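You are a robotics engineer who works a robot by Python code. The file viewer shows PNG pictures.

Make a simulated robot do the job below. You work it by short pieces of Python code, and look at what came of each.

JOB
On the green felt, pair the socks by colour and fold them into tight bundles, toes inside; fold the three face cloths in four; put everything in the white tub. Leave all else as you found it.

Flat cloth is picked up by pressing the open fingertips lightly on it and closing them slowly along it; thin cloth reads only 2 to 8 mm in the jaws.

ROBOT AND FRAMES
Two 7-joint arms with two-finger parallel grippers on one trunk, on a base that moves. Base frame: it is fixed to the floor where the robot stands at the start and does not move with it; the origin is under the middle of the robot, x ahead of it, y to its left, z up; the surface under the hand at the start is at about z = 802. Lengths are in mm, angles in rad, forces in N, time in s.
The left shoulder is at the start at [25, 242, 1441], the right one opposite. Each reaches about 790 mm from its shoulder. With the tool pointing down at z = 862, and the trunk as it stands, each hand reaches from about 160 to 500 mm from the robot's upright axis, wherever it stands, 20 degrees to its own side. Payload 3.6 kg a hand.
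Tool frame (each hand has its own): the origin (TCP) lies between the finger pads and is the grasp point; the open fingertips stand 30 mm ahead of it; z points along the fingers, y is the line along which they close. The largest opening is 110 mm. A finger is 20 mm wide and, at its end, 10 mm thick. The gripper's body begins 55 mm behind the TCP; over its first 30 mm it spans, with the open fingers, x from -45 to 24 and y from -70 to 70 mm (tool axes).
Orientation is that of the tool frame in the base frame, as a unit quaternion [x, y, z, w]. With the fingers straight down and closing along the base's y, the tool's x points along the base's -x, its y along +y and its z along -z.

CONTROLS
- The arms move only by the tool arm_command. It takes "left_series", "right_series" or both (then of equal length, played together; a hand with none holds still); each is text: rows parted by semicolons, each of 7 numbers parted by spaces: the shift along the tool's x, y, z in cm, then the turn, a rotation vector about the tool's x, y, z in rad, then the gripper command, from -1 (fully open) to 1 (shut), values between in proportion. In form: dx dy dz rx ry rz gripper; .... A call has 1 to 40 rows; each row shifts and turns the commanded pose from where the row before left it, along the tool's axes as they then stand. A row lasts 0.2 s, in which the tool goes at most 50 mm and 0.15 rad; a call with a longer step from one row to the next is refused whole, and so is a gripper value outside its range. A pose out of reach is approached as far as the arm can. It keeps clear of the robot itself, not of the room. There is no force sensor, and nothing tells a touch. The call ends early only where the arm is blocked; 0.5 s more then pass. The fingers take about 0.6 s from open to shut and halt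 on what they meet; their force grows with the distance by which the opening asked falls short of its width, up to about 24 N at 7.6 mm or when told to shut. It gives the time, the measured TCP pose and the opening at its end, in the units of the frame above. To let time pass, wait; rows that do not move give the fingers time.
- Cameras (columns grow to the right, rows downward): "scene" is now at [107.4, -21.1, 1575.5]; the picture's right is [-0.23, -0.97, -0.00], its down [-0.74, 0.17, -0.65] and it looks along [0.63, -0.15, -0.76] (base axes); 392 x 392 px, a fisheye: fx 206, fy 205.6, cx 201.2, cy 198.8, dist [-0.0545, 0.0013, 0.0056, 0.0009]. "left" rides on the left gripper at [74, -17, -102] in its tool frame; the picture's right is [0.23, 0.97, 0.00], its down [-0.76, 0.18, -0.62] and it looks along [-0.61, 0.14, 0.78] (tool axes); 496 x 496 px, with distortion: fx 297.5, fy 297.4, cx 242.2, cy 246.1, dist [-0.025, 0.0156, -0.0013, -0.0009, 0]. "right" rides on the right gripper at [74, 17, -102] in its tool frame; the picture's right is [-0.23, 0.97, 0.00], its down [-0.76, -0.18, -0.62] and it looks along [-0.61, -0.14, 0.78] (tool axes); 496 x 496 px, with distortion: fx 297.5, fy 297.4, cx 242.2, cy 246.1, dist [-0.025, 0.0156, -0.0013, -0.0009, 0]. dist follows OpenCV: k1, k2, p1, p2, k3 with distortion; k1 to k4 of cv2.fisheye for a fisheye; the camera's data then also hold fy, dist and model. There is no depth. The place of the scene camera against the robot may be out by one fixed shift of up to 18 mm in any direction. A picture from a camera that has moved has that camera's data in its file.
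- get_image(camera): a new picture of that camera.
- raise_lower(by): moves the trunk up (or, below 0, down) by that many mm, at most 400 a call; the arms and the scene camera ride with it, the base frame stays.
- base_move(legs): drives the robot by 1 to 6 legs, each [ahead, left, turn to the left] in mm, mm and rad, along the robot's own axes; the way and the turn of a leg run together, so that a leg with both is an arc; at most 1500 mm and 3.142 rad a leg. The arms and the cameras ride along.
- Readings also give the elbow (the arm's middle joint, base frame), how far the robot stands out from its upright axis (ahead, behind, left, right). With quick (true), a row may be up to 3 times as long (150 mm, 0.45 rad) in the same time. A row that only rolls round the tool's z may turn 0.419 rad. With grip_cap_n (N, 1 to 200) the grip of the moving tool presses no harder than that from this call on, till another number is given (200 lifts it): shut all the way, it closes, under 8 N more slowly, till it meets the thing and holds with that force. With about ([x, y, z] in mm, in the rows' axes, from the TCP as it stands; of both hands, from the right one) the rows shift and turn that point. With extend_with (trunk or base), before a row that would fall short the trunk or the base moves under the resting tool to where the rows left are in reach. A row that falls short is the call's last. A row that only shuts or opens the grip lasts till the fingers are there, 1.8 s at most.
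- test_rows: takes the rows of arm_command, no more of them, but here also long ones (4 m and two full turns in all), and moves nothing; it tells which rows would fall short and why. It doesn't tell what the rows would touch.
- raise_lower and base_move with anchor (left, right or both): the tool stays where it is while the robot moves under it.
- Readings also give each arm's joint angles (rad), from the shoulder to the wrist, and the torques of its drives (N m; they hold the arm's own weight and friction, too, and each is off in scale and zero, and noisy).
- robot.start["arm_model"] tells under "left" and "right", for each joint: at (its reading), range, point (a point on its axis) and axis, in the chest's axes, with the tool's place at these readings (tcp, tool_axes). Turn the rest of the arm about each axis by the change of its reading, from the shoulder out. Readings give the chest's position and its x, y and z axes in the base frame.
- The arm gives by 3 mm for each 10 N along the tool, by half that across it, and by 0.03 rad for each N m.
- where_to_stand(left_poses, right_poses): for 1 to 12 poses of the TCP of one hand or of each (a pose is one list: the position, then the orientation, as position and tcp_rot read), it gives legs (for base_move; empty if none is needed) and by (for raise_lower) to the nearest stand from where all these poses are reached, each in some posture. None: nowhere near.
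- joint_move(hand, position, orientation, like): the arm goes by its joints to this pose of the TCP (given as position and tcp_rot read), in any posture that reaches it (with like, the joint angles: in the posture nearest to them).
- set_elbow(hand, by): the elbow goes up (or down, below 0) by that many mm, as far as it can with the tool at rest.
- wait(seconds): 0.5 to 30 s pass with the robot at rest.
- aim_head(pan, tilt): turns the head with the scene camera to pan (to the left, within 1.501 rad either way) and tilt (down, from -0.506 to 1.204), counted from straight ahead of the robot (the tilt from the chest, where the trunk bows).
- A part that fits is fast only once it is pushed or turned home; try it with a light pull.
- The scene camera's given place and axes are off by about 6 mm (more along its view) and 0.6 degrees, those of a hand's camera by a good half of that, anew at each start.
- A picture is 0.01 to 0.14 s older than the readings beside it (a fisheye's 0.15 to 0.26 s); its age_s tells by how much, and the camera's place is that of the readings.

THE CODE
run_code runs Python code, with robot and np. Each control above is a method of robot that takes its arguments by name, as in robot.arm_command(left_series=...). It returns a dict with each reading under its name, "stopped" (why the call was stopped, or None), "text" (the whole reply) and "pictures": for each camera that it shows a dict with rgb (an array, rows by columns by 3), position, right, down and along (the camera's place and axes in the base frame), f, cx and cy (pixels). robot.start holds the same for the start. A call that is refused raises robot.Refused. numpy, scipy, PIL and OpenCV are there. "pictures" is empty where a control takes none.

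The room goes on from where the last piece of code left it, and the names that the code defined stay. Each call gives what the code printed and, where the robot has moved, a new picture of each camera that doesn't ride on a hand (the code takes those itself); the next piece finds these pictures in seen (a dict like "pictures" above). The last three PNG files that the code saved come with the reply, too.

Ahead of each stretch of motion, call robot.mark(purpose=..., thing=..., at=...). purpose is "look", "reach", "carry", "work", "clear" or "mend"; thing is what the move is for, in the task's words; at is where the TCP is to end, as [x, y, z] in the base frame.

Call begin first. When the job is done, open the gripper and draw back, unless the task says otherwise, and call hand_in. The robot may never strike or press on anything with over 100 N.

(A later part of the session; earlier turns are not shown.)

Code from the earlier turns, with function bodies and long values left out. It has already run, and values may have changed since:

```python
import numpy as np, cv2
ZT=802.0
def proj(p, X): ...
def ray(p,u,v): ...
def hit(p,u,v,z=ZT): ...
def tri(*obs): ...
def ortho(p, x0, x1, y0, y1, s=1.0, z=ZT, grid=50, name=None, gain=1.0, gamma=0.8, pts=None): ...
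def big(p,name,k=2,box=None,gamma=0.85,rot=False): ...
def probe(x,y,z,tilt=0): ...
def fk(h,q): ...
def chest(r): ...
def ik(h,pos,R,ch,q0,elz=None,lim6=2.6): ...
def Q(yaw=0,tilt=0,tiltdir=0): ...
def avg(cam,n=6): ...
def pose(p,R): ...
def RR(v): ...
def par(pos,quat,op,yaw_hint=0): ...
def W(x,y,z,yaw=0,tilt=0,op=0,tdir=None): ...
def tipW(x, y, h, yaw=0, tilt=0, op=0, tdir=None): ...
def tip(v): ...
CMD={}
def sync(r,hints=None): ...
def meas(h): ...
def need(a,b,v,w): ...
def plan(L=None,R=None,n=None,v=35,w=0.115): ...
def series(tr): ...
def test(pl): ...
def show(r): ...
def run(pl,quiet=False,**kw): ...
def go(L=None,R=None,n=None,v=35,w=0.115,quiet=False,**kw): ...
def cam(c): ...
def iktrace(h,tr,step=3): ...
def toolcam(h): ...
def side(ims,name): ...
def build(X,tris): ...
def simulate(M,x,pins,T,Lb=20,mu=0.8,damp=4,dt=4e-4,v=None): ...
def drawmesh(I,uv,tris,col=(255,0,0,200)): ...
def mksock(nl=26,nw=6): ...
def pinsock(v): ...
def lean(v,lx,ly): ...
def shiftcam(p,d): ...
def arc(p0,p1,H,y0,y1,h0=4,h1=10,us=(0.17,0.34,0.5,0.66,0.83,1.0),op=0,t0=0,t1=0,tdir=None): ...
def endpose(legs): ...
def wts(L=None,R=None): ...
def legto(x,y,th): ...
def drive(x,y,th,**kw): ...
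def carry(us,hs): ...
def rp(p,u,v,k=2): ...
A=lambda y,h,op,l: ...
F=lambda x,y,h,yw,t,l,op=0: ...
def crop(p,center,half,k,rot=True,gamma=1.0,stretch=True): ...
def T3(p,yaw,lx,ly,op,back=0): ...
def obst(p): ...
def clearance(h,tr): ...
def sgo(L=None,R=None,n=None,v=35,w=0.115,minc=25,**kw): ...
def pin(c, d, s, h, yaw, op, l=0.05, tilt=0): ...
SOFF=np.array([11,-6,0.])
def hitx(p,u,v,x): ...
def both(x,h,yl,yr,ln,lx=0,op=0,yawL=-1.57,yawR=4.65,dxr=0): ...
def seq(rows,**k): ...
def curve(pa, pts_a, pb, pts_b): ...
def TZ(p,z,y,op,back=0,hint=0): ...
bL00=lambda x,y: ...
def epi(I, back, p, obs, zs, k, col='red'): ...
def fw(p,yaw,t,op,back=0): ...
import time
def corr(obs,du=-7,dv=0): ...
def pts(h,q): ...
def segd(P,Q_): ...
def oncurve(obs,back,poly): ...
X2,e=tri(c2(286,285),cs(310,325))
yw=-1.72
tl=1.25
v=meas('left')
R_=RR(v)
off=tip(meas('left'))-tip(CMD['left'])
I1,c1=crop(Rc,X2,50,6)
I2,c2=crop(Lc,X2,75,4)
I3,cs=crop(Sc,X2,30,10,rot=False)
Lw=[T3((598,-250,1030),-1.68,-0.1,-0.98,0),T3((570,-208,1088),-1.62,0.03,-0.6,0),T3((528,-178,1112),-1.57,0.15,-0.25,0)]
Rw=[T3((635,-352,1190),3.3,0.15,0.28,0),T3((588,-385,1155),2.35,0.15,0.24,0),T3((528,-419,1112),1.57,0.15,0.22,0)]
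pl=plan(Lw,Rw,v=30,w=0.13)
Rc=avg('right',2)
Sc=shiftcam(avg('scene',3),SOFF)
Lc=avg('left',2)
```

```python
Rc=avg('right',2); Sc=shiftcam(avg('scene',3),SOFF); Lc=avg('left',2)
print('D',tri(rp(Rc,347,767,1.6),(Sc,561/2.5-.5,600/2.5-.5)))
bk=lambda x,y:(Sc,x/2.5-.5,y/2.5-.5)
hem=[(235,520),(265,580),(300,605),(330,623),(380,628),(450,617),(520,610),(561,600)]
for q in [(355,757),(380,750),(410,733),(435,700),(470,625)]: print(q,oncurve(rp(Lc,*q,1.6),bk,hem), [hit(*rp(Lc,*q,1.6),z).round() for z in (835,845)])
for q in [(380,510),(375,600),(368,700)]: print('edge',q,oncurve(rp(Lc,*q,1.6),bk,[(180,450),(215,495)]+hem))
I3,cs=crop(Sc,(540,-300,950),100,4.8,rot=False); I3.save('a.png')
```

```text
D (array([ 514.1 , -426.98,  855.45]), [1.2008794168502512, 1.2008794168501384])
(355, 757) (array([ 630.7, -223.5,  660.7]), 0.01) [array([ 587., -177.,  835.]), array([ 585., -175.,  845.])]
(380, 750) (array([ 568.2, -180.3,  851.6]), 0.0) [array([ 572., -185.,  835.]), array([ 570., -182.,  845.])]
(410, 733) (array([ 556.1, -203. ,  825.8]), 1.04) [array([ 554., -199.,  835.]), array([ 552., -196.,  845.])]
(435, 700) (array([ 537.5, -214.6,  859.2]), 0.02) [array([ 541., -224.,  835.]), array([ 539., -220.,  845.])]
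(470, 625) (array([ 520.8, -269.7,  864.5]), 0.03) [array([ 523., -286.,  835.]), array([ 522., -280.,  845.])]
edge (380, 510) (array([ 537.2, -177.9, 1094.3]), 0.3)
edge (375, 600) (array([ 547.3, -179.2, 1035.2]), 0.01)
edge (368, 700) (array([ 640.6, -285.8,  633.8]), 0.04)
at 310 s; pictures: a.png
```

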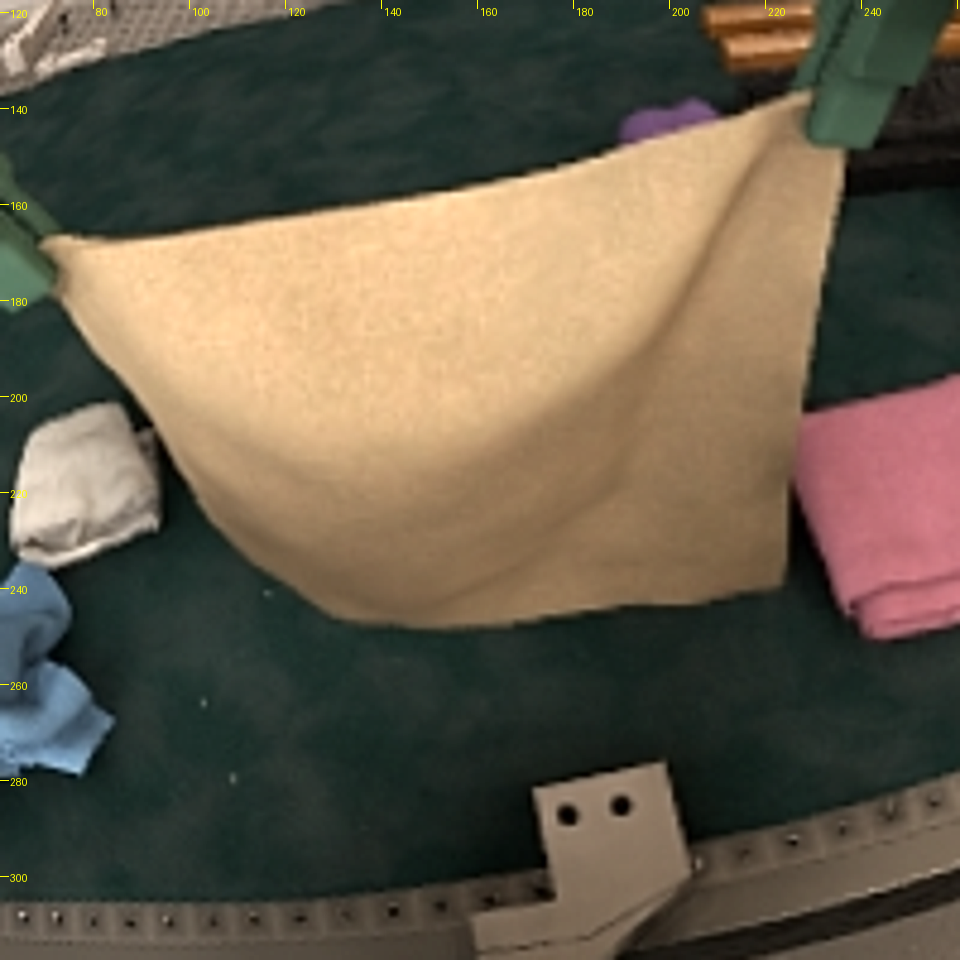

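```python
yl,yr=-170,-426
robot.mark(purpose='work',thing='tan face cloth (lay lower half flat)',at=[712,-430,947])
Lw,Rw=seq([(494,288,yl,yr,0.22,0.18),(506,258,yl,yr,0.22,0.2),(568,238,yl,yr,0.22,0.12),(642,180,yl,yr,0.2,0.0),(714,114,yl,yr,0.2,-0.05)],yawR=1.57)
r=sgo(L=Lw,R=Rw,v=24)
Rc=avg('right',2); Sc=shiftcam(avg('scene',4),SOFF); Lc=avg('left',2)
side([big(Lc,None,1.6,rot=True),big(Rc,None,1.6,rot=True)],'a.png')
ortho(Sc,440,780,-500,-100,s=2.5,z=805,name='b.png')
```

```text
17 rows: every row is in reach
left arm clearance (226, 17, array([ 589.,  -18., 1131.]))
right arm clearance (226, 17, array([ 725., -470., 1131.]))
left meas [ 713.9  -166.3   947.4    -1.57   -0.05   -0.2     2.2 ] err [-1.59 -2.26  2.04  0.    0.    0.  ] q [1.735, 0.447, -1.536, 1.203, 2.264, -1.782, -0.243] el [499.0, 51.7, 1129.5]
right meas [ 716.9  -433.8   945.4     1.57   -0.05    0.2     2.4 ] err [ 1.41 -1.84  0.04 -0.    0.    0.  ] q [2.016, 0.337, -2.101, 1.122, -1.356, 1.44, 1.731] el [486.4, -615.7, 1198.8]
['clock: 314.1', "left joints allow a turn about the tool's z of: [3.316, -3.665]", "right joints allow a turn about the tool's z of: [1.222, -4.712]"] stopped None
at 314 s; pictures: scene, a.png, b.png
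```

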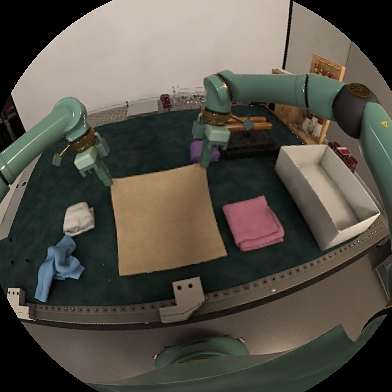

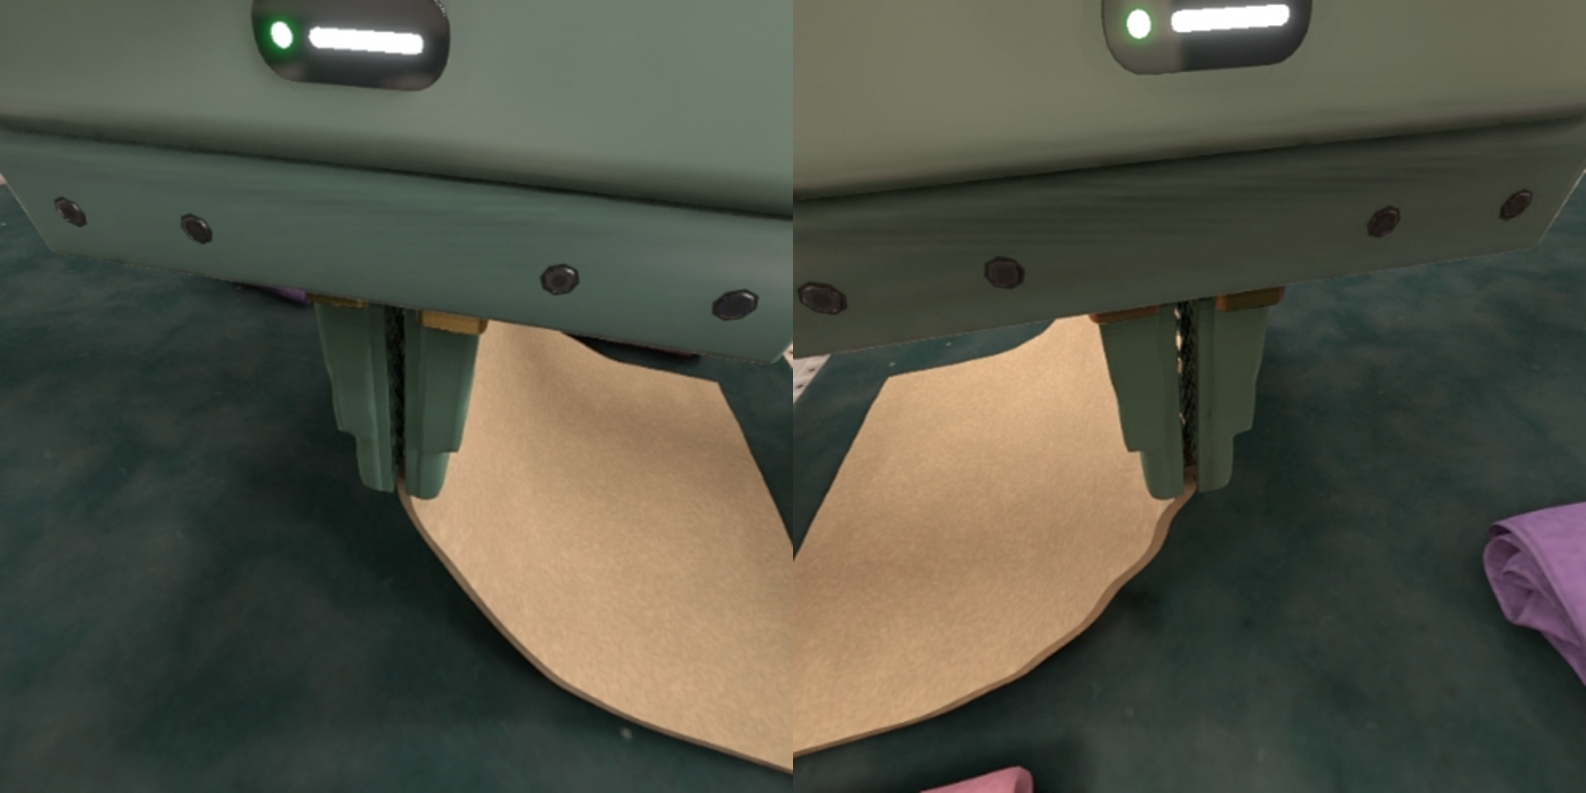

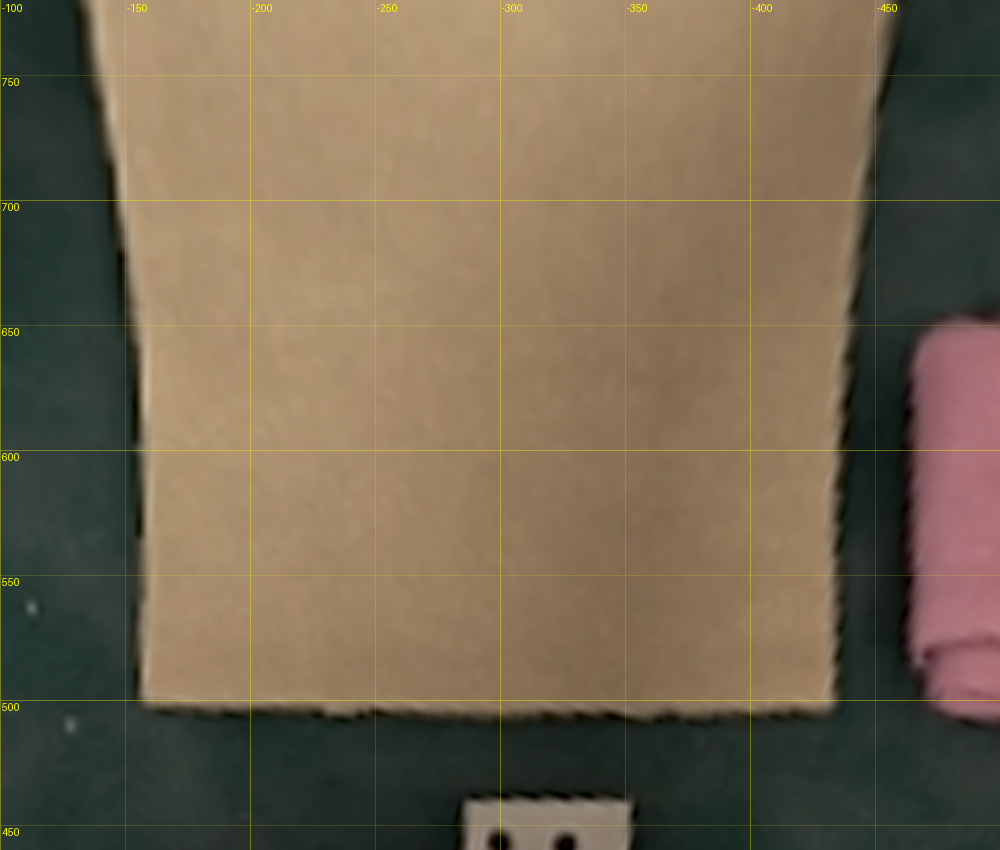

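```python
print('D',hit(*rp(Lc,718,382,1.6),806),'B',hit(*rp(Rc,888-793,378,1.6),806))
print('left edge',[hit(*rp(Lc,*q,1.6),804).round(1) for q in [(790,770),(700,742),(620,714)]],'seen by right',[hit(*rp(Rc,*q,1.6),806).round(1) for q in [(150,367),(200,357)]])
print('right edge',[hit(*rp(Rc,*q,1.6),804).round(1) for q in [(2,752),(100,727),(150,712)]],'seen by left',[hit(*rp(Lc,*q,1.6),806).round(1) for q in [(660,370),(610,360)]])
print('near edge',hit(*rp(Lc,790,540,1.6),806),hit(*rp(Rc,2,552,1.6),806))
print(tip(meas('left')),tip(meas('right')))
I1,c1=crop(Lc,tip(meas('left')),35,12,gamma=0.6); I2,c2=crop(Rc,tip(meas('right')),35,12,gamma=0.6); side([I1,I2],'a.png')
I1,c1=crop(Sc,tip(meas('left')),15,28,rot=False); I2,c2=crop(Sc,tip(meas('right')),15,28,rot=False); side([I1,I2],'b.png')
```

```text
D [ 493.42 -439.86  806.  ] B [ 491.19 -148.66  806.  ]
left edge [array([ 538.7, -159.7,  804. ]), array([ 573.7, -160.5,  804. ]), array([ 606.5, -162.7,  804. ])] seen by right [array([ 538. , -149.2,  806. ]), array([ 581.2, -149.6,  806. ])]
right edge [array([ 527. , -429.7,  804. ]), array([ 567., -431.,  804.]), array([ 588. , -430.6,  804. ])] seen by left [array([ 541.1, -440.6,  806. ]), array([ 583.3, -440.7,  806. ])]
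near edge [ 493.87 -282.51  806.  ] [ 483.83 -320.65  806.  ]
[ 712.55 -172.13  918.  ] [ 715.47 -427.72  916.06]
at 314 s; pictures: a.png, b.png
```

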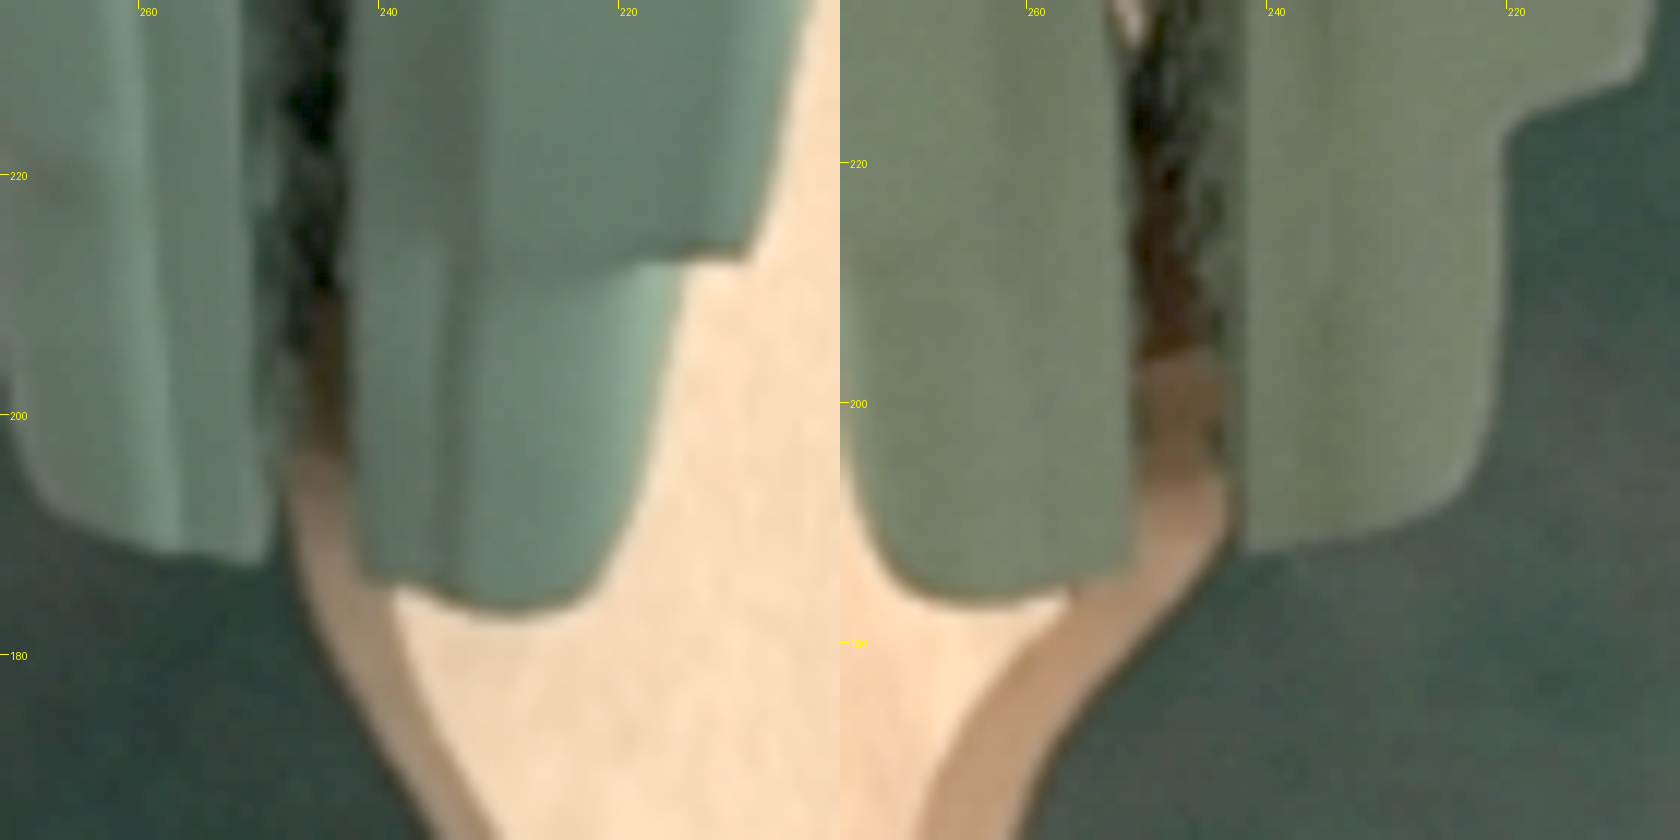

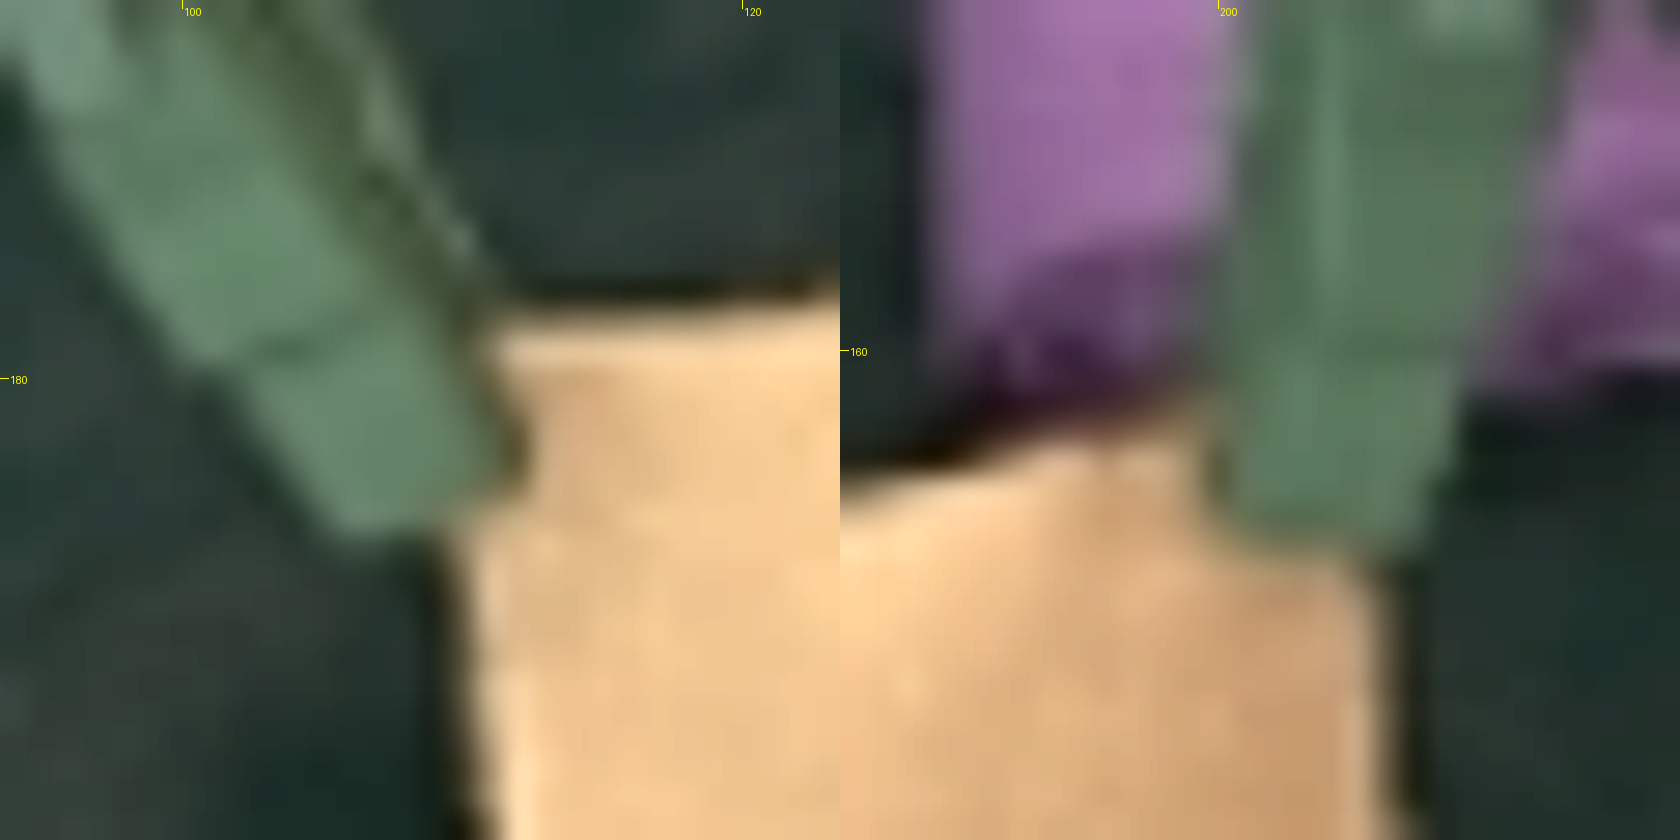

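```python
yl,yr=-163,-426
robot.mark(purpose='work',thing='tan face cloth (first fold)',at=[500,-432,844])
Lw,Rw=seq([(657,124,yl-3,yr,0.18,0.05),(600,105,yl,yr,0.15,0.17),(552,64,yl,yr,0.13,0.3),(520,24,yl,yr,0.12,0.4),(511,14,yl,yr,0.12,0.4)],yawR=1.57)
r=sgo(L=Lw,R=Rw,v=[26,26,24,20,10])
robot.mark(purpose='clear',thing='tan face cloth',at=[480,-440,900])
Lw,Rw=seq([(503,16,yl,yr,0.12,0.4,26),(492,40,yl+5,yr-5,0.12,0.36,34),(492,85,yl+12,yr-12,0.12,0.25,42)],yawR=1.57)
r=sgo(L=Lw,R=Rw,v=[10,18,25],n=[3,2,2])
Rc=avg('right',2); Sc=shiftcam(avg('scene',4),SOFF); Lc=avg('left',2)
side([big(Lc,None,1.6,rot=True),big(Rc,None,1.6,rot=True)],'a.png')
ortho(Sc,440,700,-500,-100,s=2.5,z=808,name='b.png')
```

```text
14 rows: every row is in reach
left arm clearance (112, 14, array([ 426., -137., 1017.]))
right arm clearance (112, 14, array([ 426., -452., 1017.]))
left meas [ 498.4  -160.6   844.     -1.57    0.4    -0.12    2.2 ] err [-0.95 -1.1   0.58 -0.   -0.   -0.  ] q [1.541, 0.775, -1.84, 2.416, 1.213, -1.641, 0.714] el [440.8, 144.0, 1074.5]
right meas [ 500.9  -430.6   843.6     1.57    0.4     0.12    2.4 ] err [ 1.55 -1.1   0.18 -0.   -0.   -0.  ] q [1.731, 0.728, -2.032, 2.386, -2.806, 1.45, 2.993] el [432.9, -724.2, 1116.4]
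['clock: 317.4', "left joints allow a turn about the tool's z of: [4.014, -2.443]", "right joints allow a turn about the tool's z of: [0.175, -6.283]"] stopped None
7 rows: every row is in reach
left arm clearance (112, 0, array([ 426., -137., 1017.]))
right arm clearance (112, 0, array([ 426., -452., 1017.]))
left meas [ 486.3  -148.8   916.7    -1.58    0.25   -0.12   42.2 ] err [ 1.7  -1.35  0.85 -0.01 -0.    0.  ] q [1.761, 0.843, -1.73, 2.471, 1.677, -1.653, 0.623] el [437.6, 161.8, 1135.4]
right meas [ 484.7  -441.6   914.4     1.57    0.25    0.13   41.4 ] err [ 0.1  -0.05 -1.45  0.    0.    0.01] q [1.826, 0.841, -1.806, 2.45, -2.414, 1.553, 2.758] el [414.6, -750.0, 1143.2]
['clock: 319.9', "left joints allow a turn about the tool's z of: [3.665, -2.269]", "right joints allow a turn about the tool's z of: [0.698, -6.283]"] stopped None
at 320 s; pictures: scene, a.png, b.png
```

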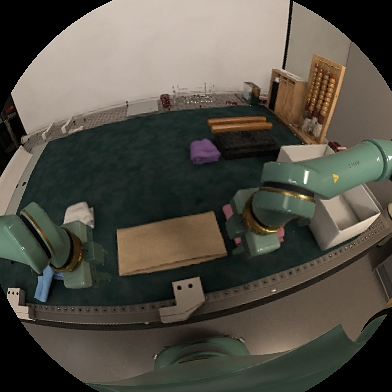

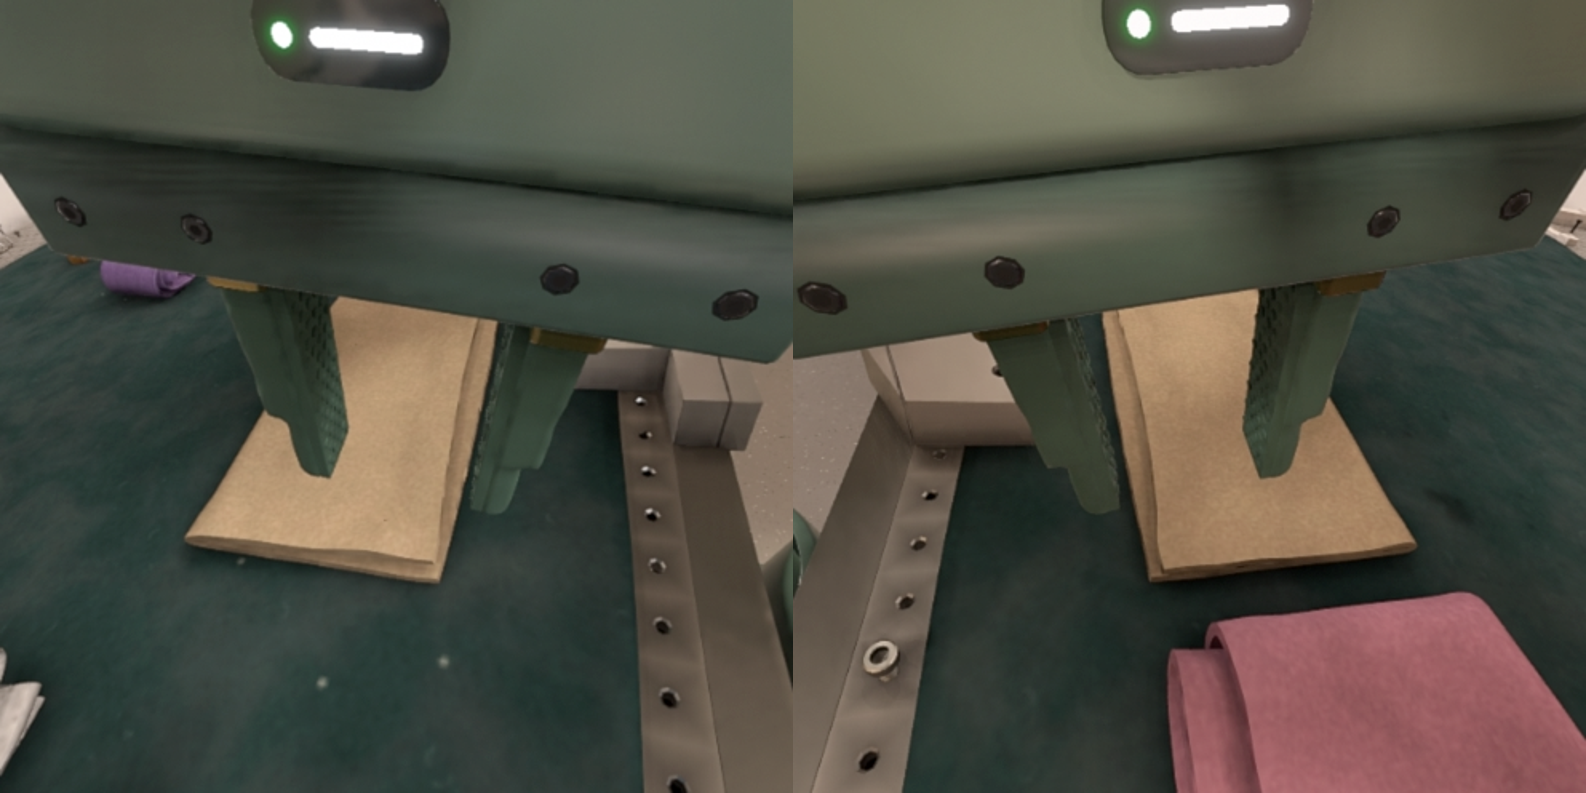

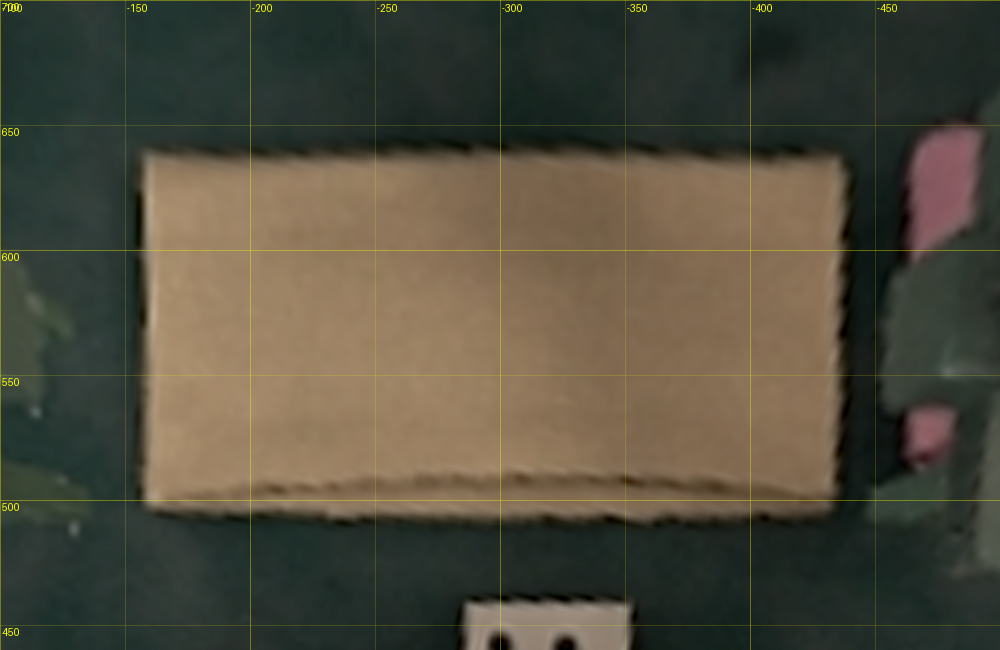

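```python
print([hit(*rp(Lc,*q,1.6),805).round(1) for q in [(188,541),(320,562),(440,581)]],[hit(*rp(Rc,q[0]-793,q[1],1.6),805).round(1) for q in [(1150,581),(1290,565),(1416,548)]])
E=np.array([565.,-157.5]); d_=(0,1); yw=3.14
robot.mark(purpose='reach',thing='tan face cloth (short edge, for the second fold)',at=[565,-176,833])
Rw=[tipW(525,-340,105,2.2,0,44),tipW(560,-200,70,3.0,0,44),pin(E,d_,17,28,yw,44,l=0.08)]
Lw=[T3((490,-90,960),-1.1,0.15,-0.05,42),T3((495,-10,1000),-0.4,0.05,0,42),T3((500,20,1000),-0.1,0.0,0,42)]
pl=plan(Lw,Rw,v=38,w=0.135); t=test(pl); iktrace('right',pl['right'],4); iktrace('left',pl['left'],6)
```

```text
[array([ 638.2, -160.7,  805. ]), array([ 557.3, -158.8,  805. ]), array([ 497.6, -157.2,  805. ])] [array([ 492.7, -431.7,  805. ]), array([ 560.9, -432.8,  805. ]), array([ 636.8, -432.8,  805. ])]
16 rows: every row is in reach
0 [ 484.6  -441.55  915.85    1.57] [ 1.83  0.84 -1.81  2.45 -2.4   1.56  2.75] err 0.0 el [ 413. -749. 1146.]
4 [ 512.75 -375.7   934.83    1.98] [ 1.92  0.5  -1.78  2.1  -2.05  1.64  2.22] err 0.0 el [ 471. -662. 1175.]
8 [ 536.86 -298.52  933.27    2.44] [ 1.92  0.22 -1.79  1.8  -1.94  1.63  1.74] err 0.0 el [ 495. -579. 1180.]
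12 [ 557.04 -214.41  909.72    2.92] [ 1.88 -0.06 -1.83  1.46 -1.89  1.58  1.22] err 0.0 el [ 499. -490. 1166.]
16 [ 565.   -172.1   859.9     3.14] [ 1.79 -0.29 -1.93  1.14 -1.88  1.59  0.91] err 0.0 el [ 483. -421. 1134.]
0 [ 484.6  -147.45  915.85   -1.57] [ 1.76  0.85 -1.73  2.48  1.67 -1.65  0.62] err 0.0 el [ 434.  163. 1131.]
6 [485.52 -88.51 989.63  -1.1 ] [ 2.05  1.03 -1.71  2.44  2.14 -1.75  0.88] err 0.0 el [ 387.  202. 1185.]
12 [ 491.95  -20.78 1028.68   -0.5 ] [ 2.26  1.2  -1.81  2.33  2.42 -1.93  1.27] err 0.0 el [ 336.  230. 1198.]
16 [ 500.    20.  1030.    -0.1] [ 2.32  1.27 -1.89  2.23  2.5  -2.02  1.54] err 0.0 el [ 315.  240. 1192.]
at 320 s; pictures: scene
```

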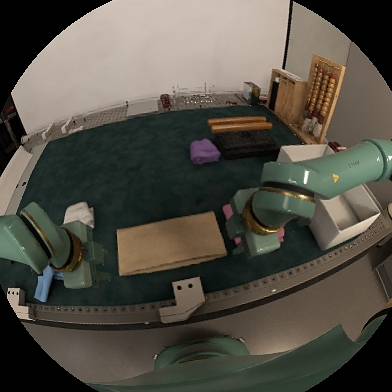

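```python
E=np.array([565.,-158.])
Rw=Rw[:2]+[pin(E,d_,16,28,yw,44,l=0.08),pin(E,d_,16,1.0,yw,44,l=0.1)]
Lw=Lw[:2]+[T3((499,14,1000),-0.15,0.0,0,42),T3((500,20,1000),-0.1,0.0,0,42)]
r=sgo(L=Lw,R=Rw,v=[38,38,30,12],w=0.135)
print(tip(meas('right')))
r=sgo(R=[pin(E,d_,30,1.2,yw,0,l=0.09)],n=[5])
Rc=avg('right',2); Sc=shiftcam(avg('scene',4),SOFF); Lc=avg('left',3)
side([big(Lc,None,1.6,rot=True),big(Rc,None,1.6,rot=True)],'a.png')
I3,cs=crop(Sc,(565,-190,820),40,10,rot=False); I3.save('b.png')
```

```text
19 rows: every row is in reach
left arm clearance (194, 0, array([ 438., -125., 1099.]))
right arm clearance (117, 19, array([ 565., -152., 1022.]))
left meas [ 499.7    18.3  1030.3    -0.1     0.     -0.01   42.2 ] err [-0.3  -1.7   0.3  -0.    0.   -0.01] q [2.307, 1.272, -1.873, 2.231, 2.503, -2.021, 1.539] el [316.8, 237.0, 1190.5]
right meas [ 565.2  -169.3   835.4     3.14    0.     -0.1    44.  ] err [ 0.2   1.7   2.55 -0.    0.   -0.  ] q [1.738, -0.332, -1.967, 1.068, -1.885, 1.569, 0.894] el [477.7, -407.4, 1117.5]
['clock: 324.2', "left joints allow a turn about the tool's z of: [5.061, -1.571]", "right joints allow a turn about the tool's z of: [2.443, -3.84]"] stopped None
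[ 565.26 -172.3   805.55]
5 rows: every row is in reach
right arm clearance (117, 1, array([ 565., -155., 1022.]))
left meas [ 499.7    18.8  1030.1    -0.1     0.     -0.01   42.2 ] err [-0.3  -1.2   0.1  -0.    0.   -0.01] q [2.307, 1.272, -1.873, 2.232, 2.503, -2.021, 1.539] el [316.8, 237.0, 1190.5]
right meas [ 566.5  -184.3   837.7     3.14    0.     -0.09   11.3 ] err [1.5  1.   4.62 0.   0.   0.  ] q [1.752, -0.269, -1.958, 1.159, -1.894, 1.546, 0.929] el [486.8, -433.4, 1121.3]
['clock: 325.6', "right joints allow a turn about the tool's z of: [2.094, -3.84]"] stopped None
at 326 s; pictures: scene, a.png, b.png
```

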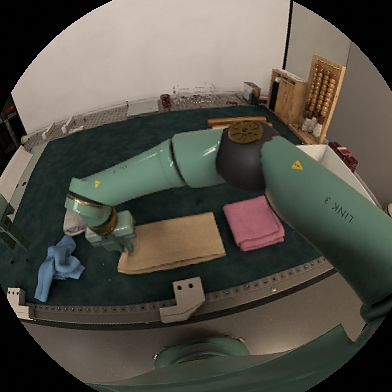

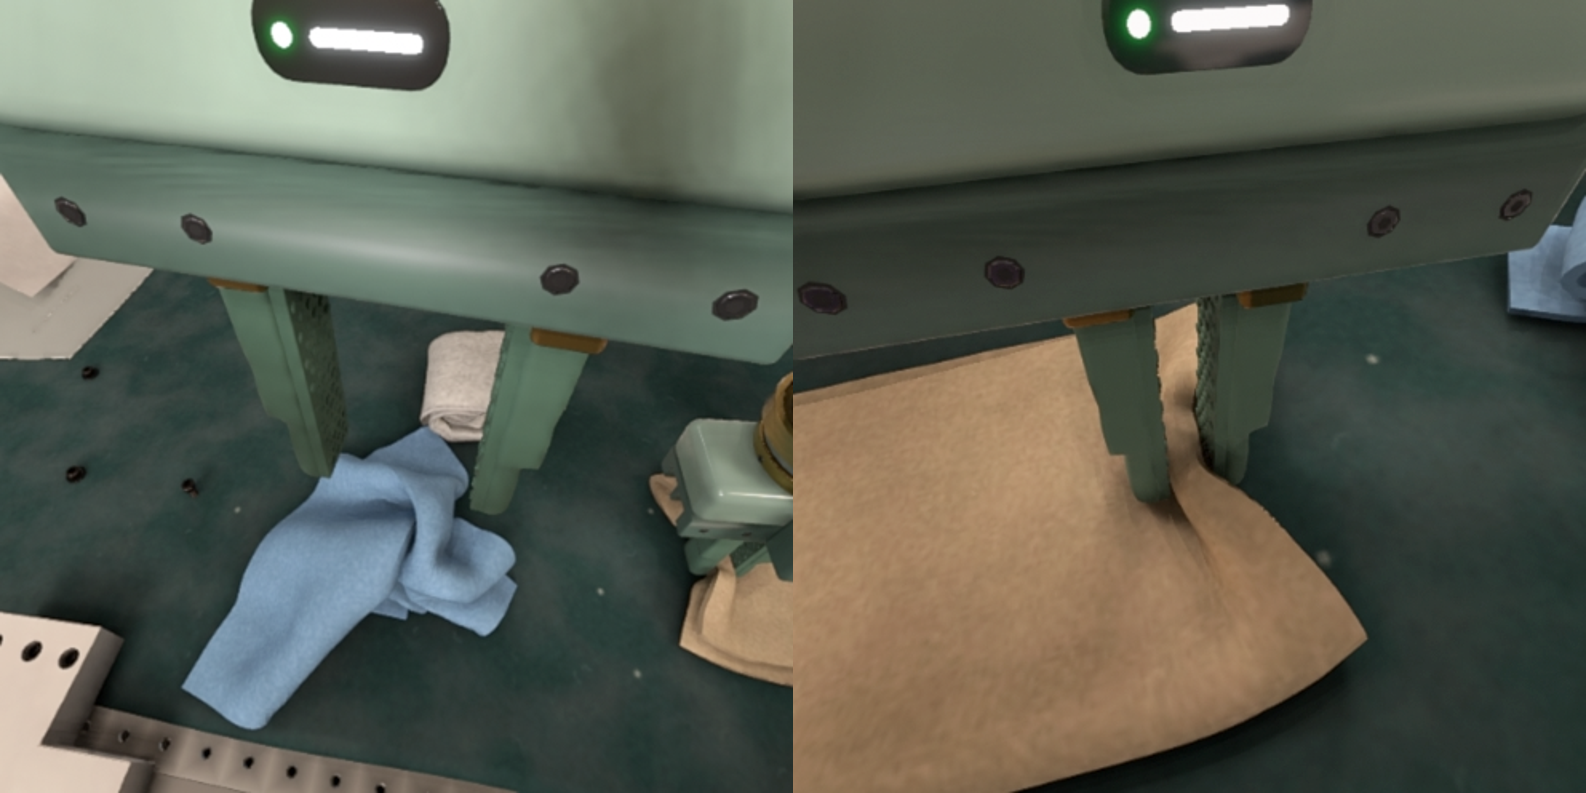

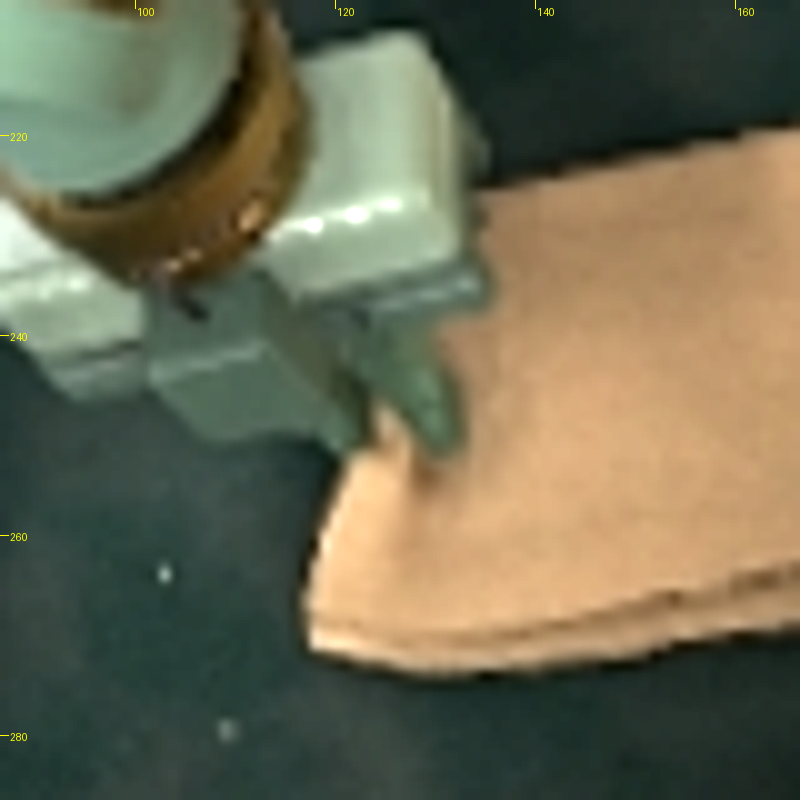

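```python
robot.mark(purpose='work',thing='tan face cloth (second fold)',at=[564,-410,851])
Rw=[T3((565,y,ZT+h),3.14,0,ly,0) for y,h,ly in [(-197,36,-0.1),(-232,72,-0.02),(-292,90,0.12),(-350,72,0.27),(-385,40,0.38),(-398,22,0.42)]]
r=sgo(R=Rw,v=[18,24,26,26,22,12])
Rc=avg('right',2); Sc=shiftcam(avg('scene',4),SOFF); Lc=avg('left',3)
side([big(Lc,None,1.6,rot=True),big(Rc,None,1.6,rot=True)],'a.png')
I3,cs=crop(Sc,(565,-370,820),50,9,rot=False); I3.save('b.png')
```

```text
16 rows: every row is in reach
right arm clearance (117, 0, array([ 565., -168., 1022.]))
left meas [ 500.2    18.2  1030.2    -0.1    -0.     -0.01   42.2 ] err [ 0.2  -1.8   0.2  -0.   -0.   -0.01] q [2.309, 1.272, -1.873, 2.232, 2.503, -2.021, 1.539] el [316.8, 237.0, 1190.5]
right meas [ 564.7  -410.1   851.      3.14    0.      0.42   11.5 ] err [-0.3   0.13 -0.39 -0.    0.   -0.  ] q [1.648, 0.759, -1.789, 1.911, -1.854, 1.101, 0.78] el [427.5, -732.6, 1099.7]
['clock: 329.2', "right joints allow a turn about the tool's z of: [2.269, -3.84]"] stopped None
at 329 s; pictures: scene, a.png, b.png
```

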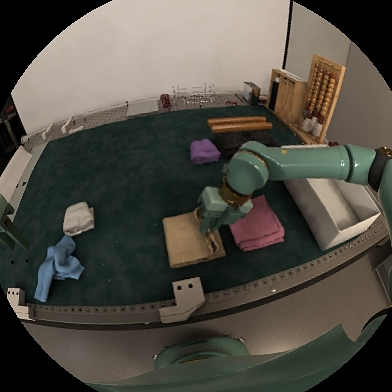

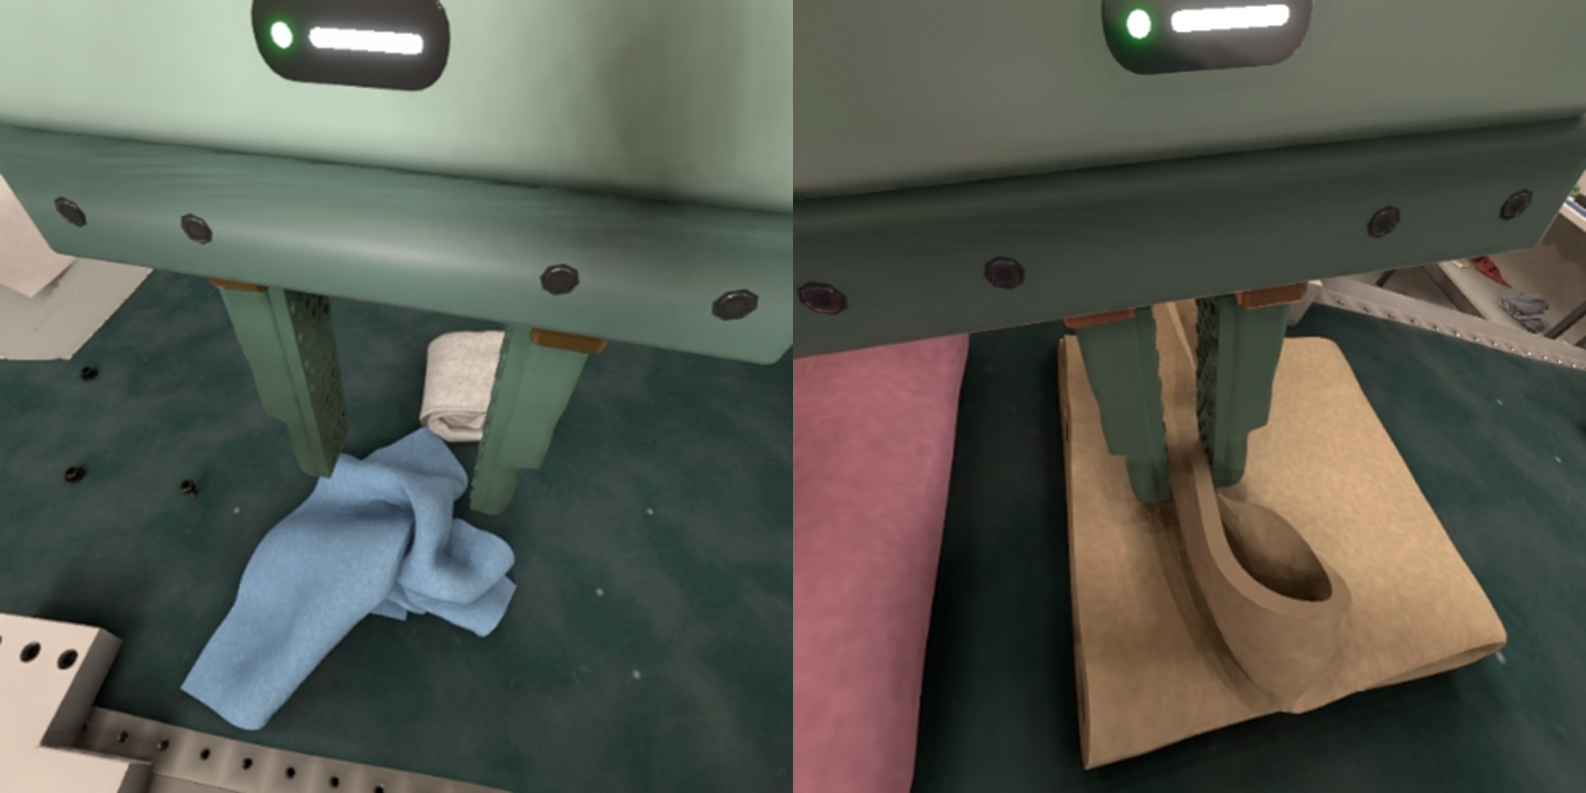

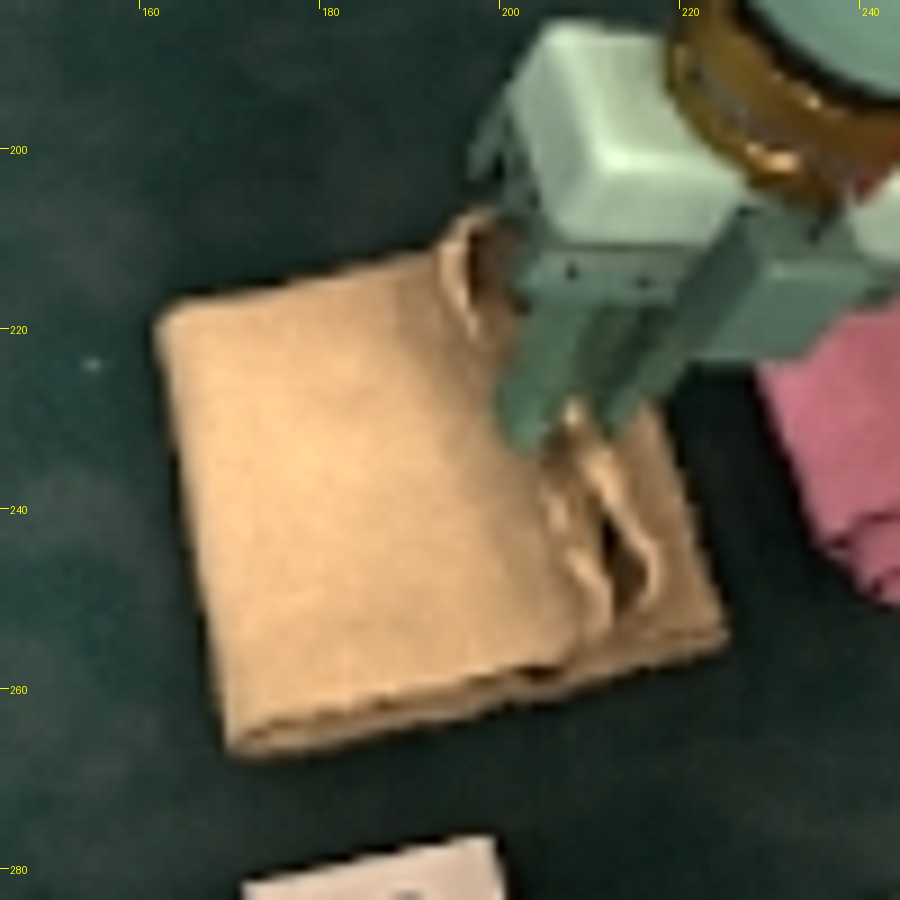

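```python
robot.mark(purpose='clear',thing='tan face cloth',at=[560,-455,900])
Rw=[T3((565,-404,ZT+22),3.14,0,0.42,14),T3((565,-422,ZT+27),3.14,0,0.42,44),T3((565,-440,ZT+48),3.14,0,0.38,46),T3((565,-432,ZT+90),3.1,0,0.2,44)]
r=sgo(R=Rw,v=[8,10,14,22],n=[1,3,2,2])
Rc=avg('right',2); Sc=shiftcam(avg('scene',4),SOFF)
I3,cs=crop(Sc,(565,-370,820),50,8,rot=False); side([big(Rc,None,1.6,rot=True),I3],'a.png')
```

```text
9 rows: every row is in reach
right arm clearance (107, 2, array([ 479., -643., 1072.]))
left meas [ 500.2   18.3 1030.1   -0.1   -0.    -0.    42.2] err [ 0.2 -1.7  0.1 -0.  -0.  -0. ] q [2.307, 1.272, -1.873, 2.231, 2.501, -2.021, 1.539] el [316.8, 237.0, 1190.5]
right meas [ 566.2 -438.4  921.2    3.1    0.     0.2   44.2] err [ 1.2  -0.44 -0.2  -0.    0.    0.  ] q [1.902, 0.747, -1.84, 1.97, -1.861, 1.4, 0.803] el [429.9, -726.9, 1162.7]
['clock: 331.7', "right joints allow a turn about the tool's z of: [2.269, -3.84]"] stopped None
at 332 s; pictures: scene, a.png
```

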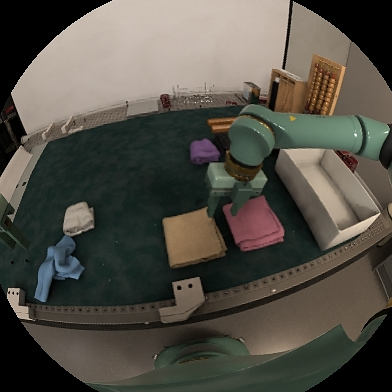

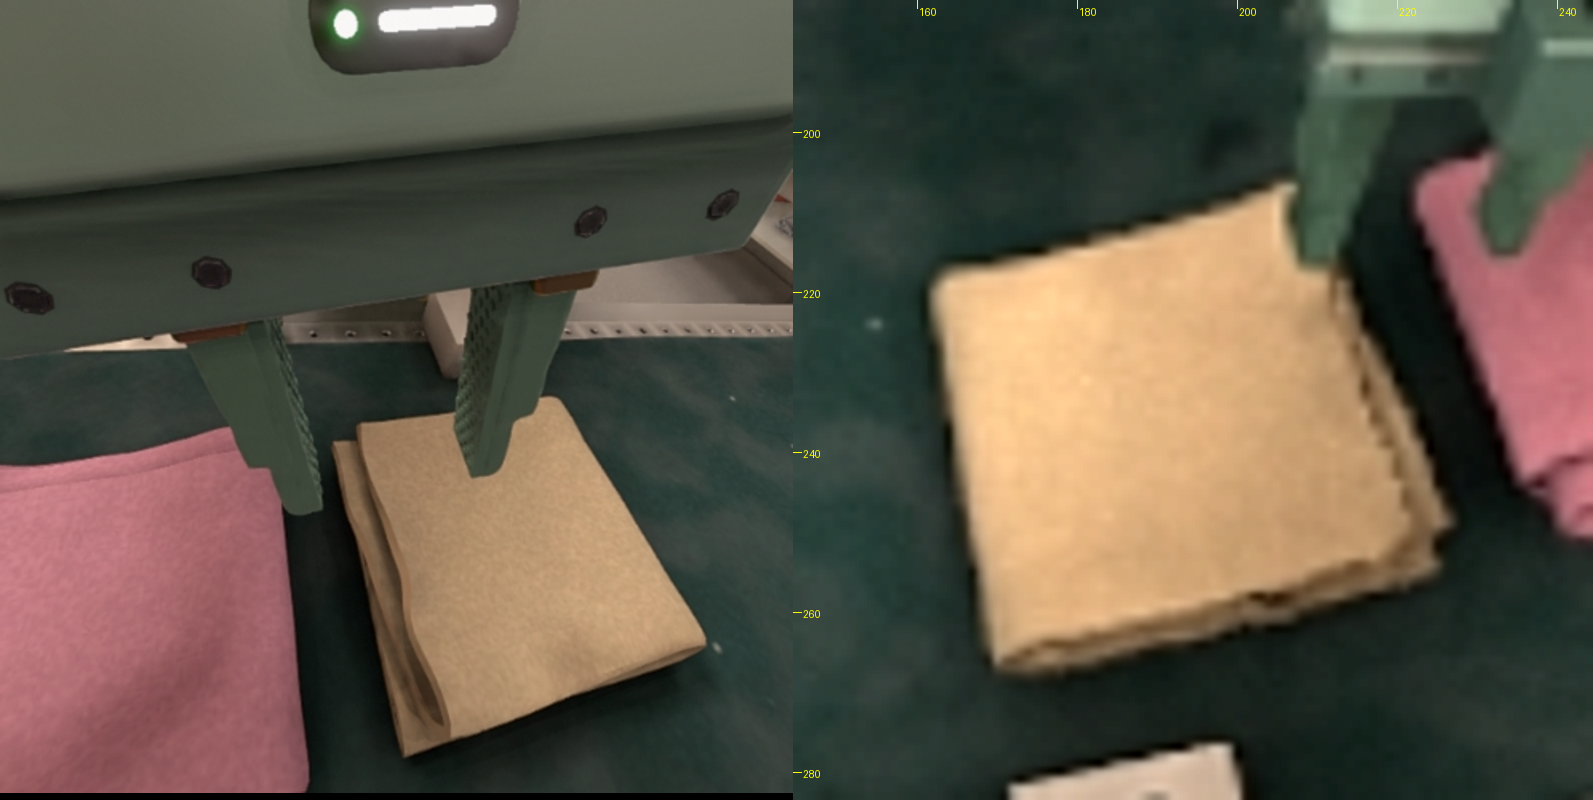

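```python
Lb=avg('left',5); Sb=shiftcam(avg('scene',8),SOFF)
I1,c1=crop(Lb,(535,50,815),115,4.2,gamma=0.85); I3,cs=crop(Sb,(535,50,815),40,11,rot=False)
side([I1,I3],'a.png')
ortho(Lb,400,700,-100,200,s=3,z=806,name='b.png')
```

```text
at 332 s; pictures: a.png, b.png
```

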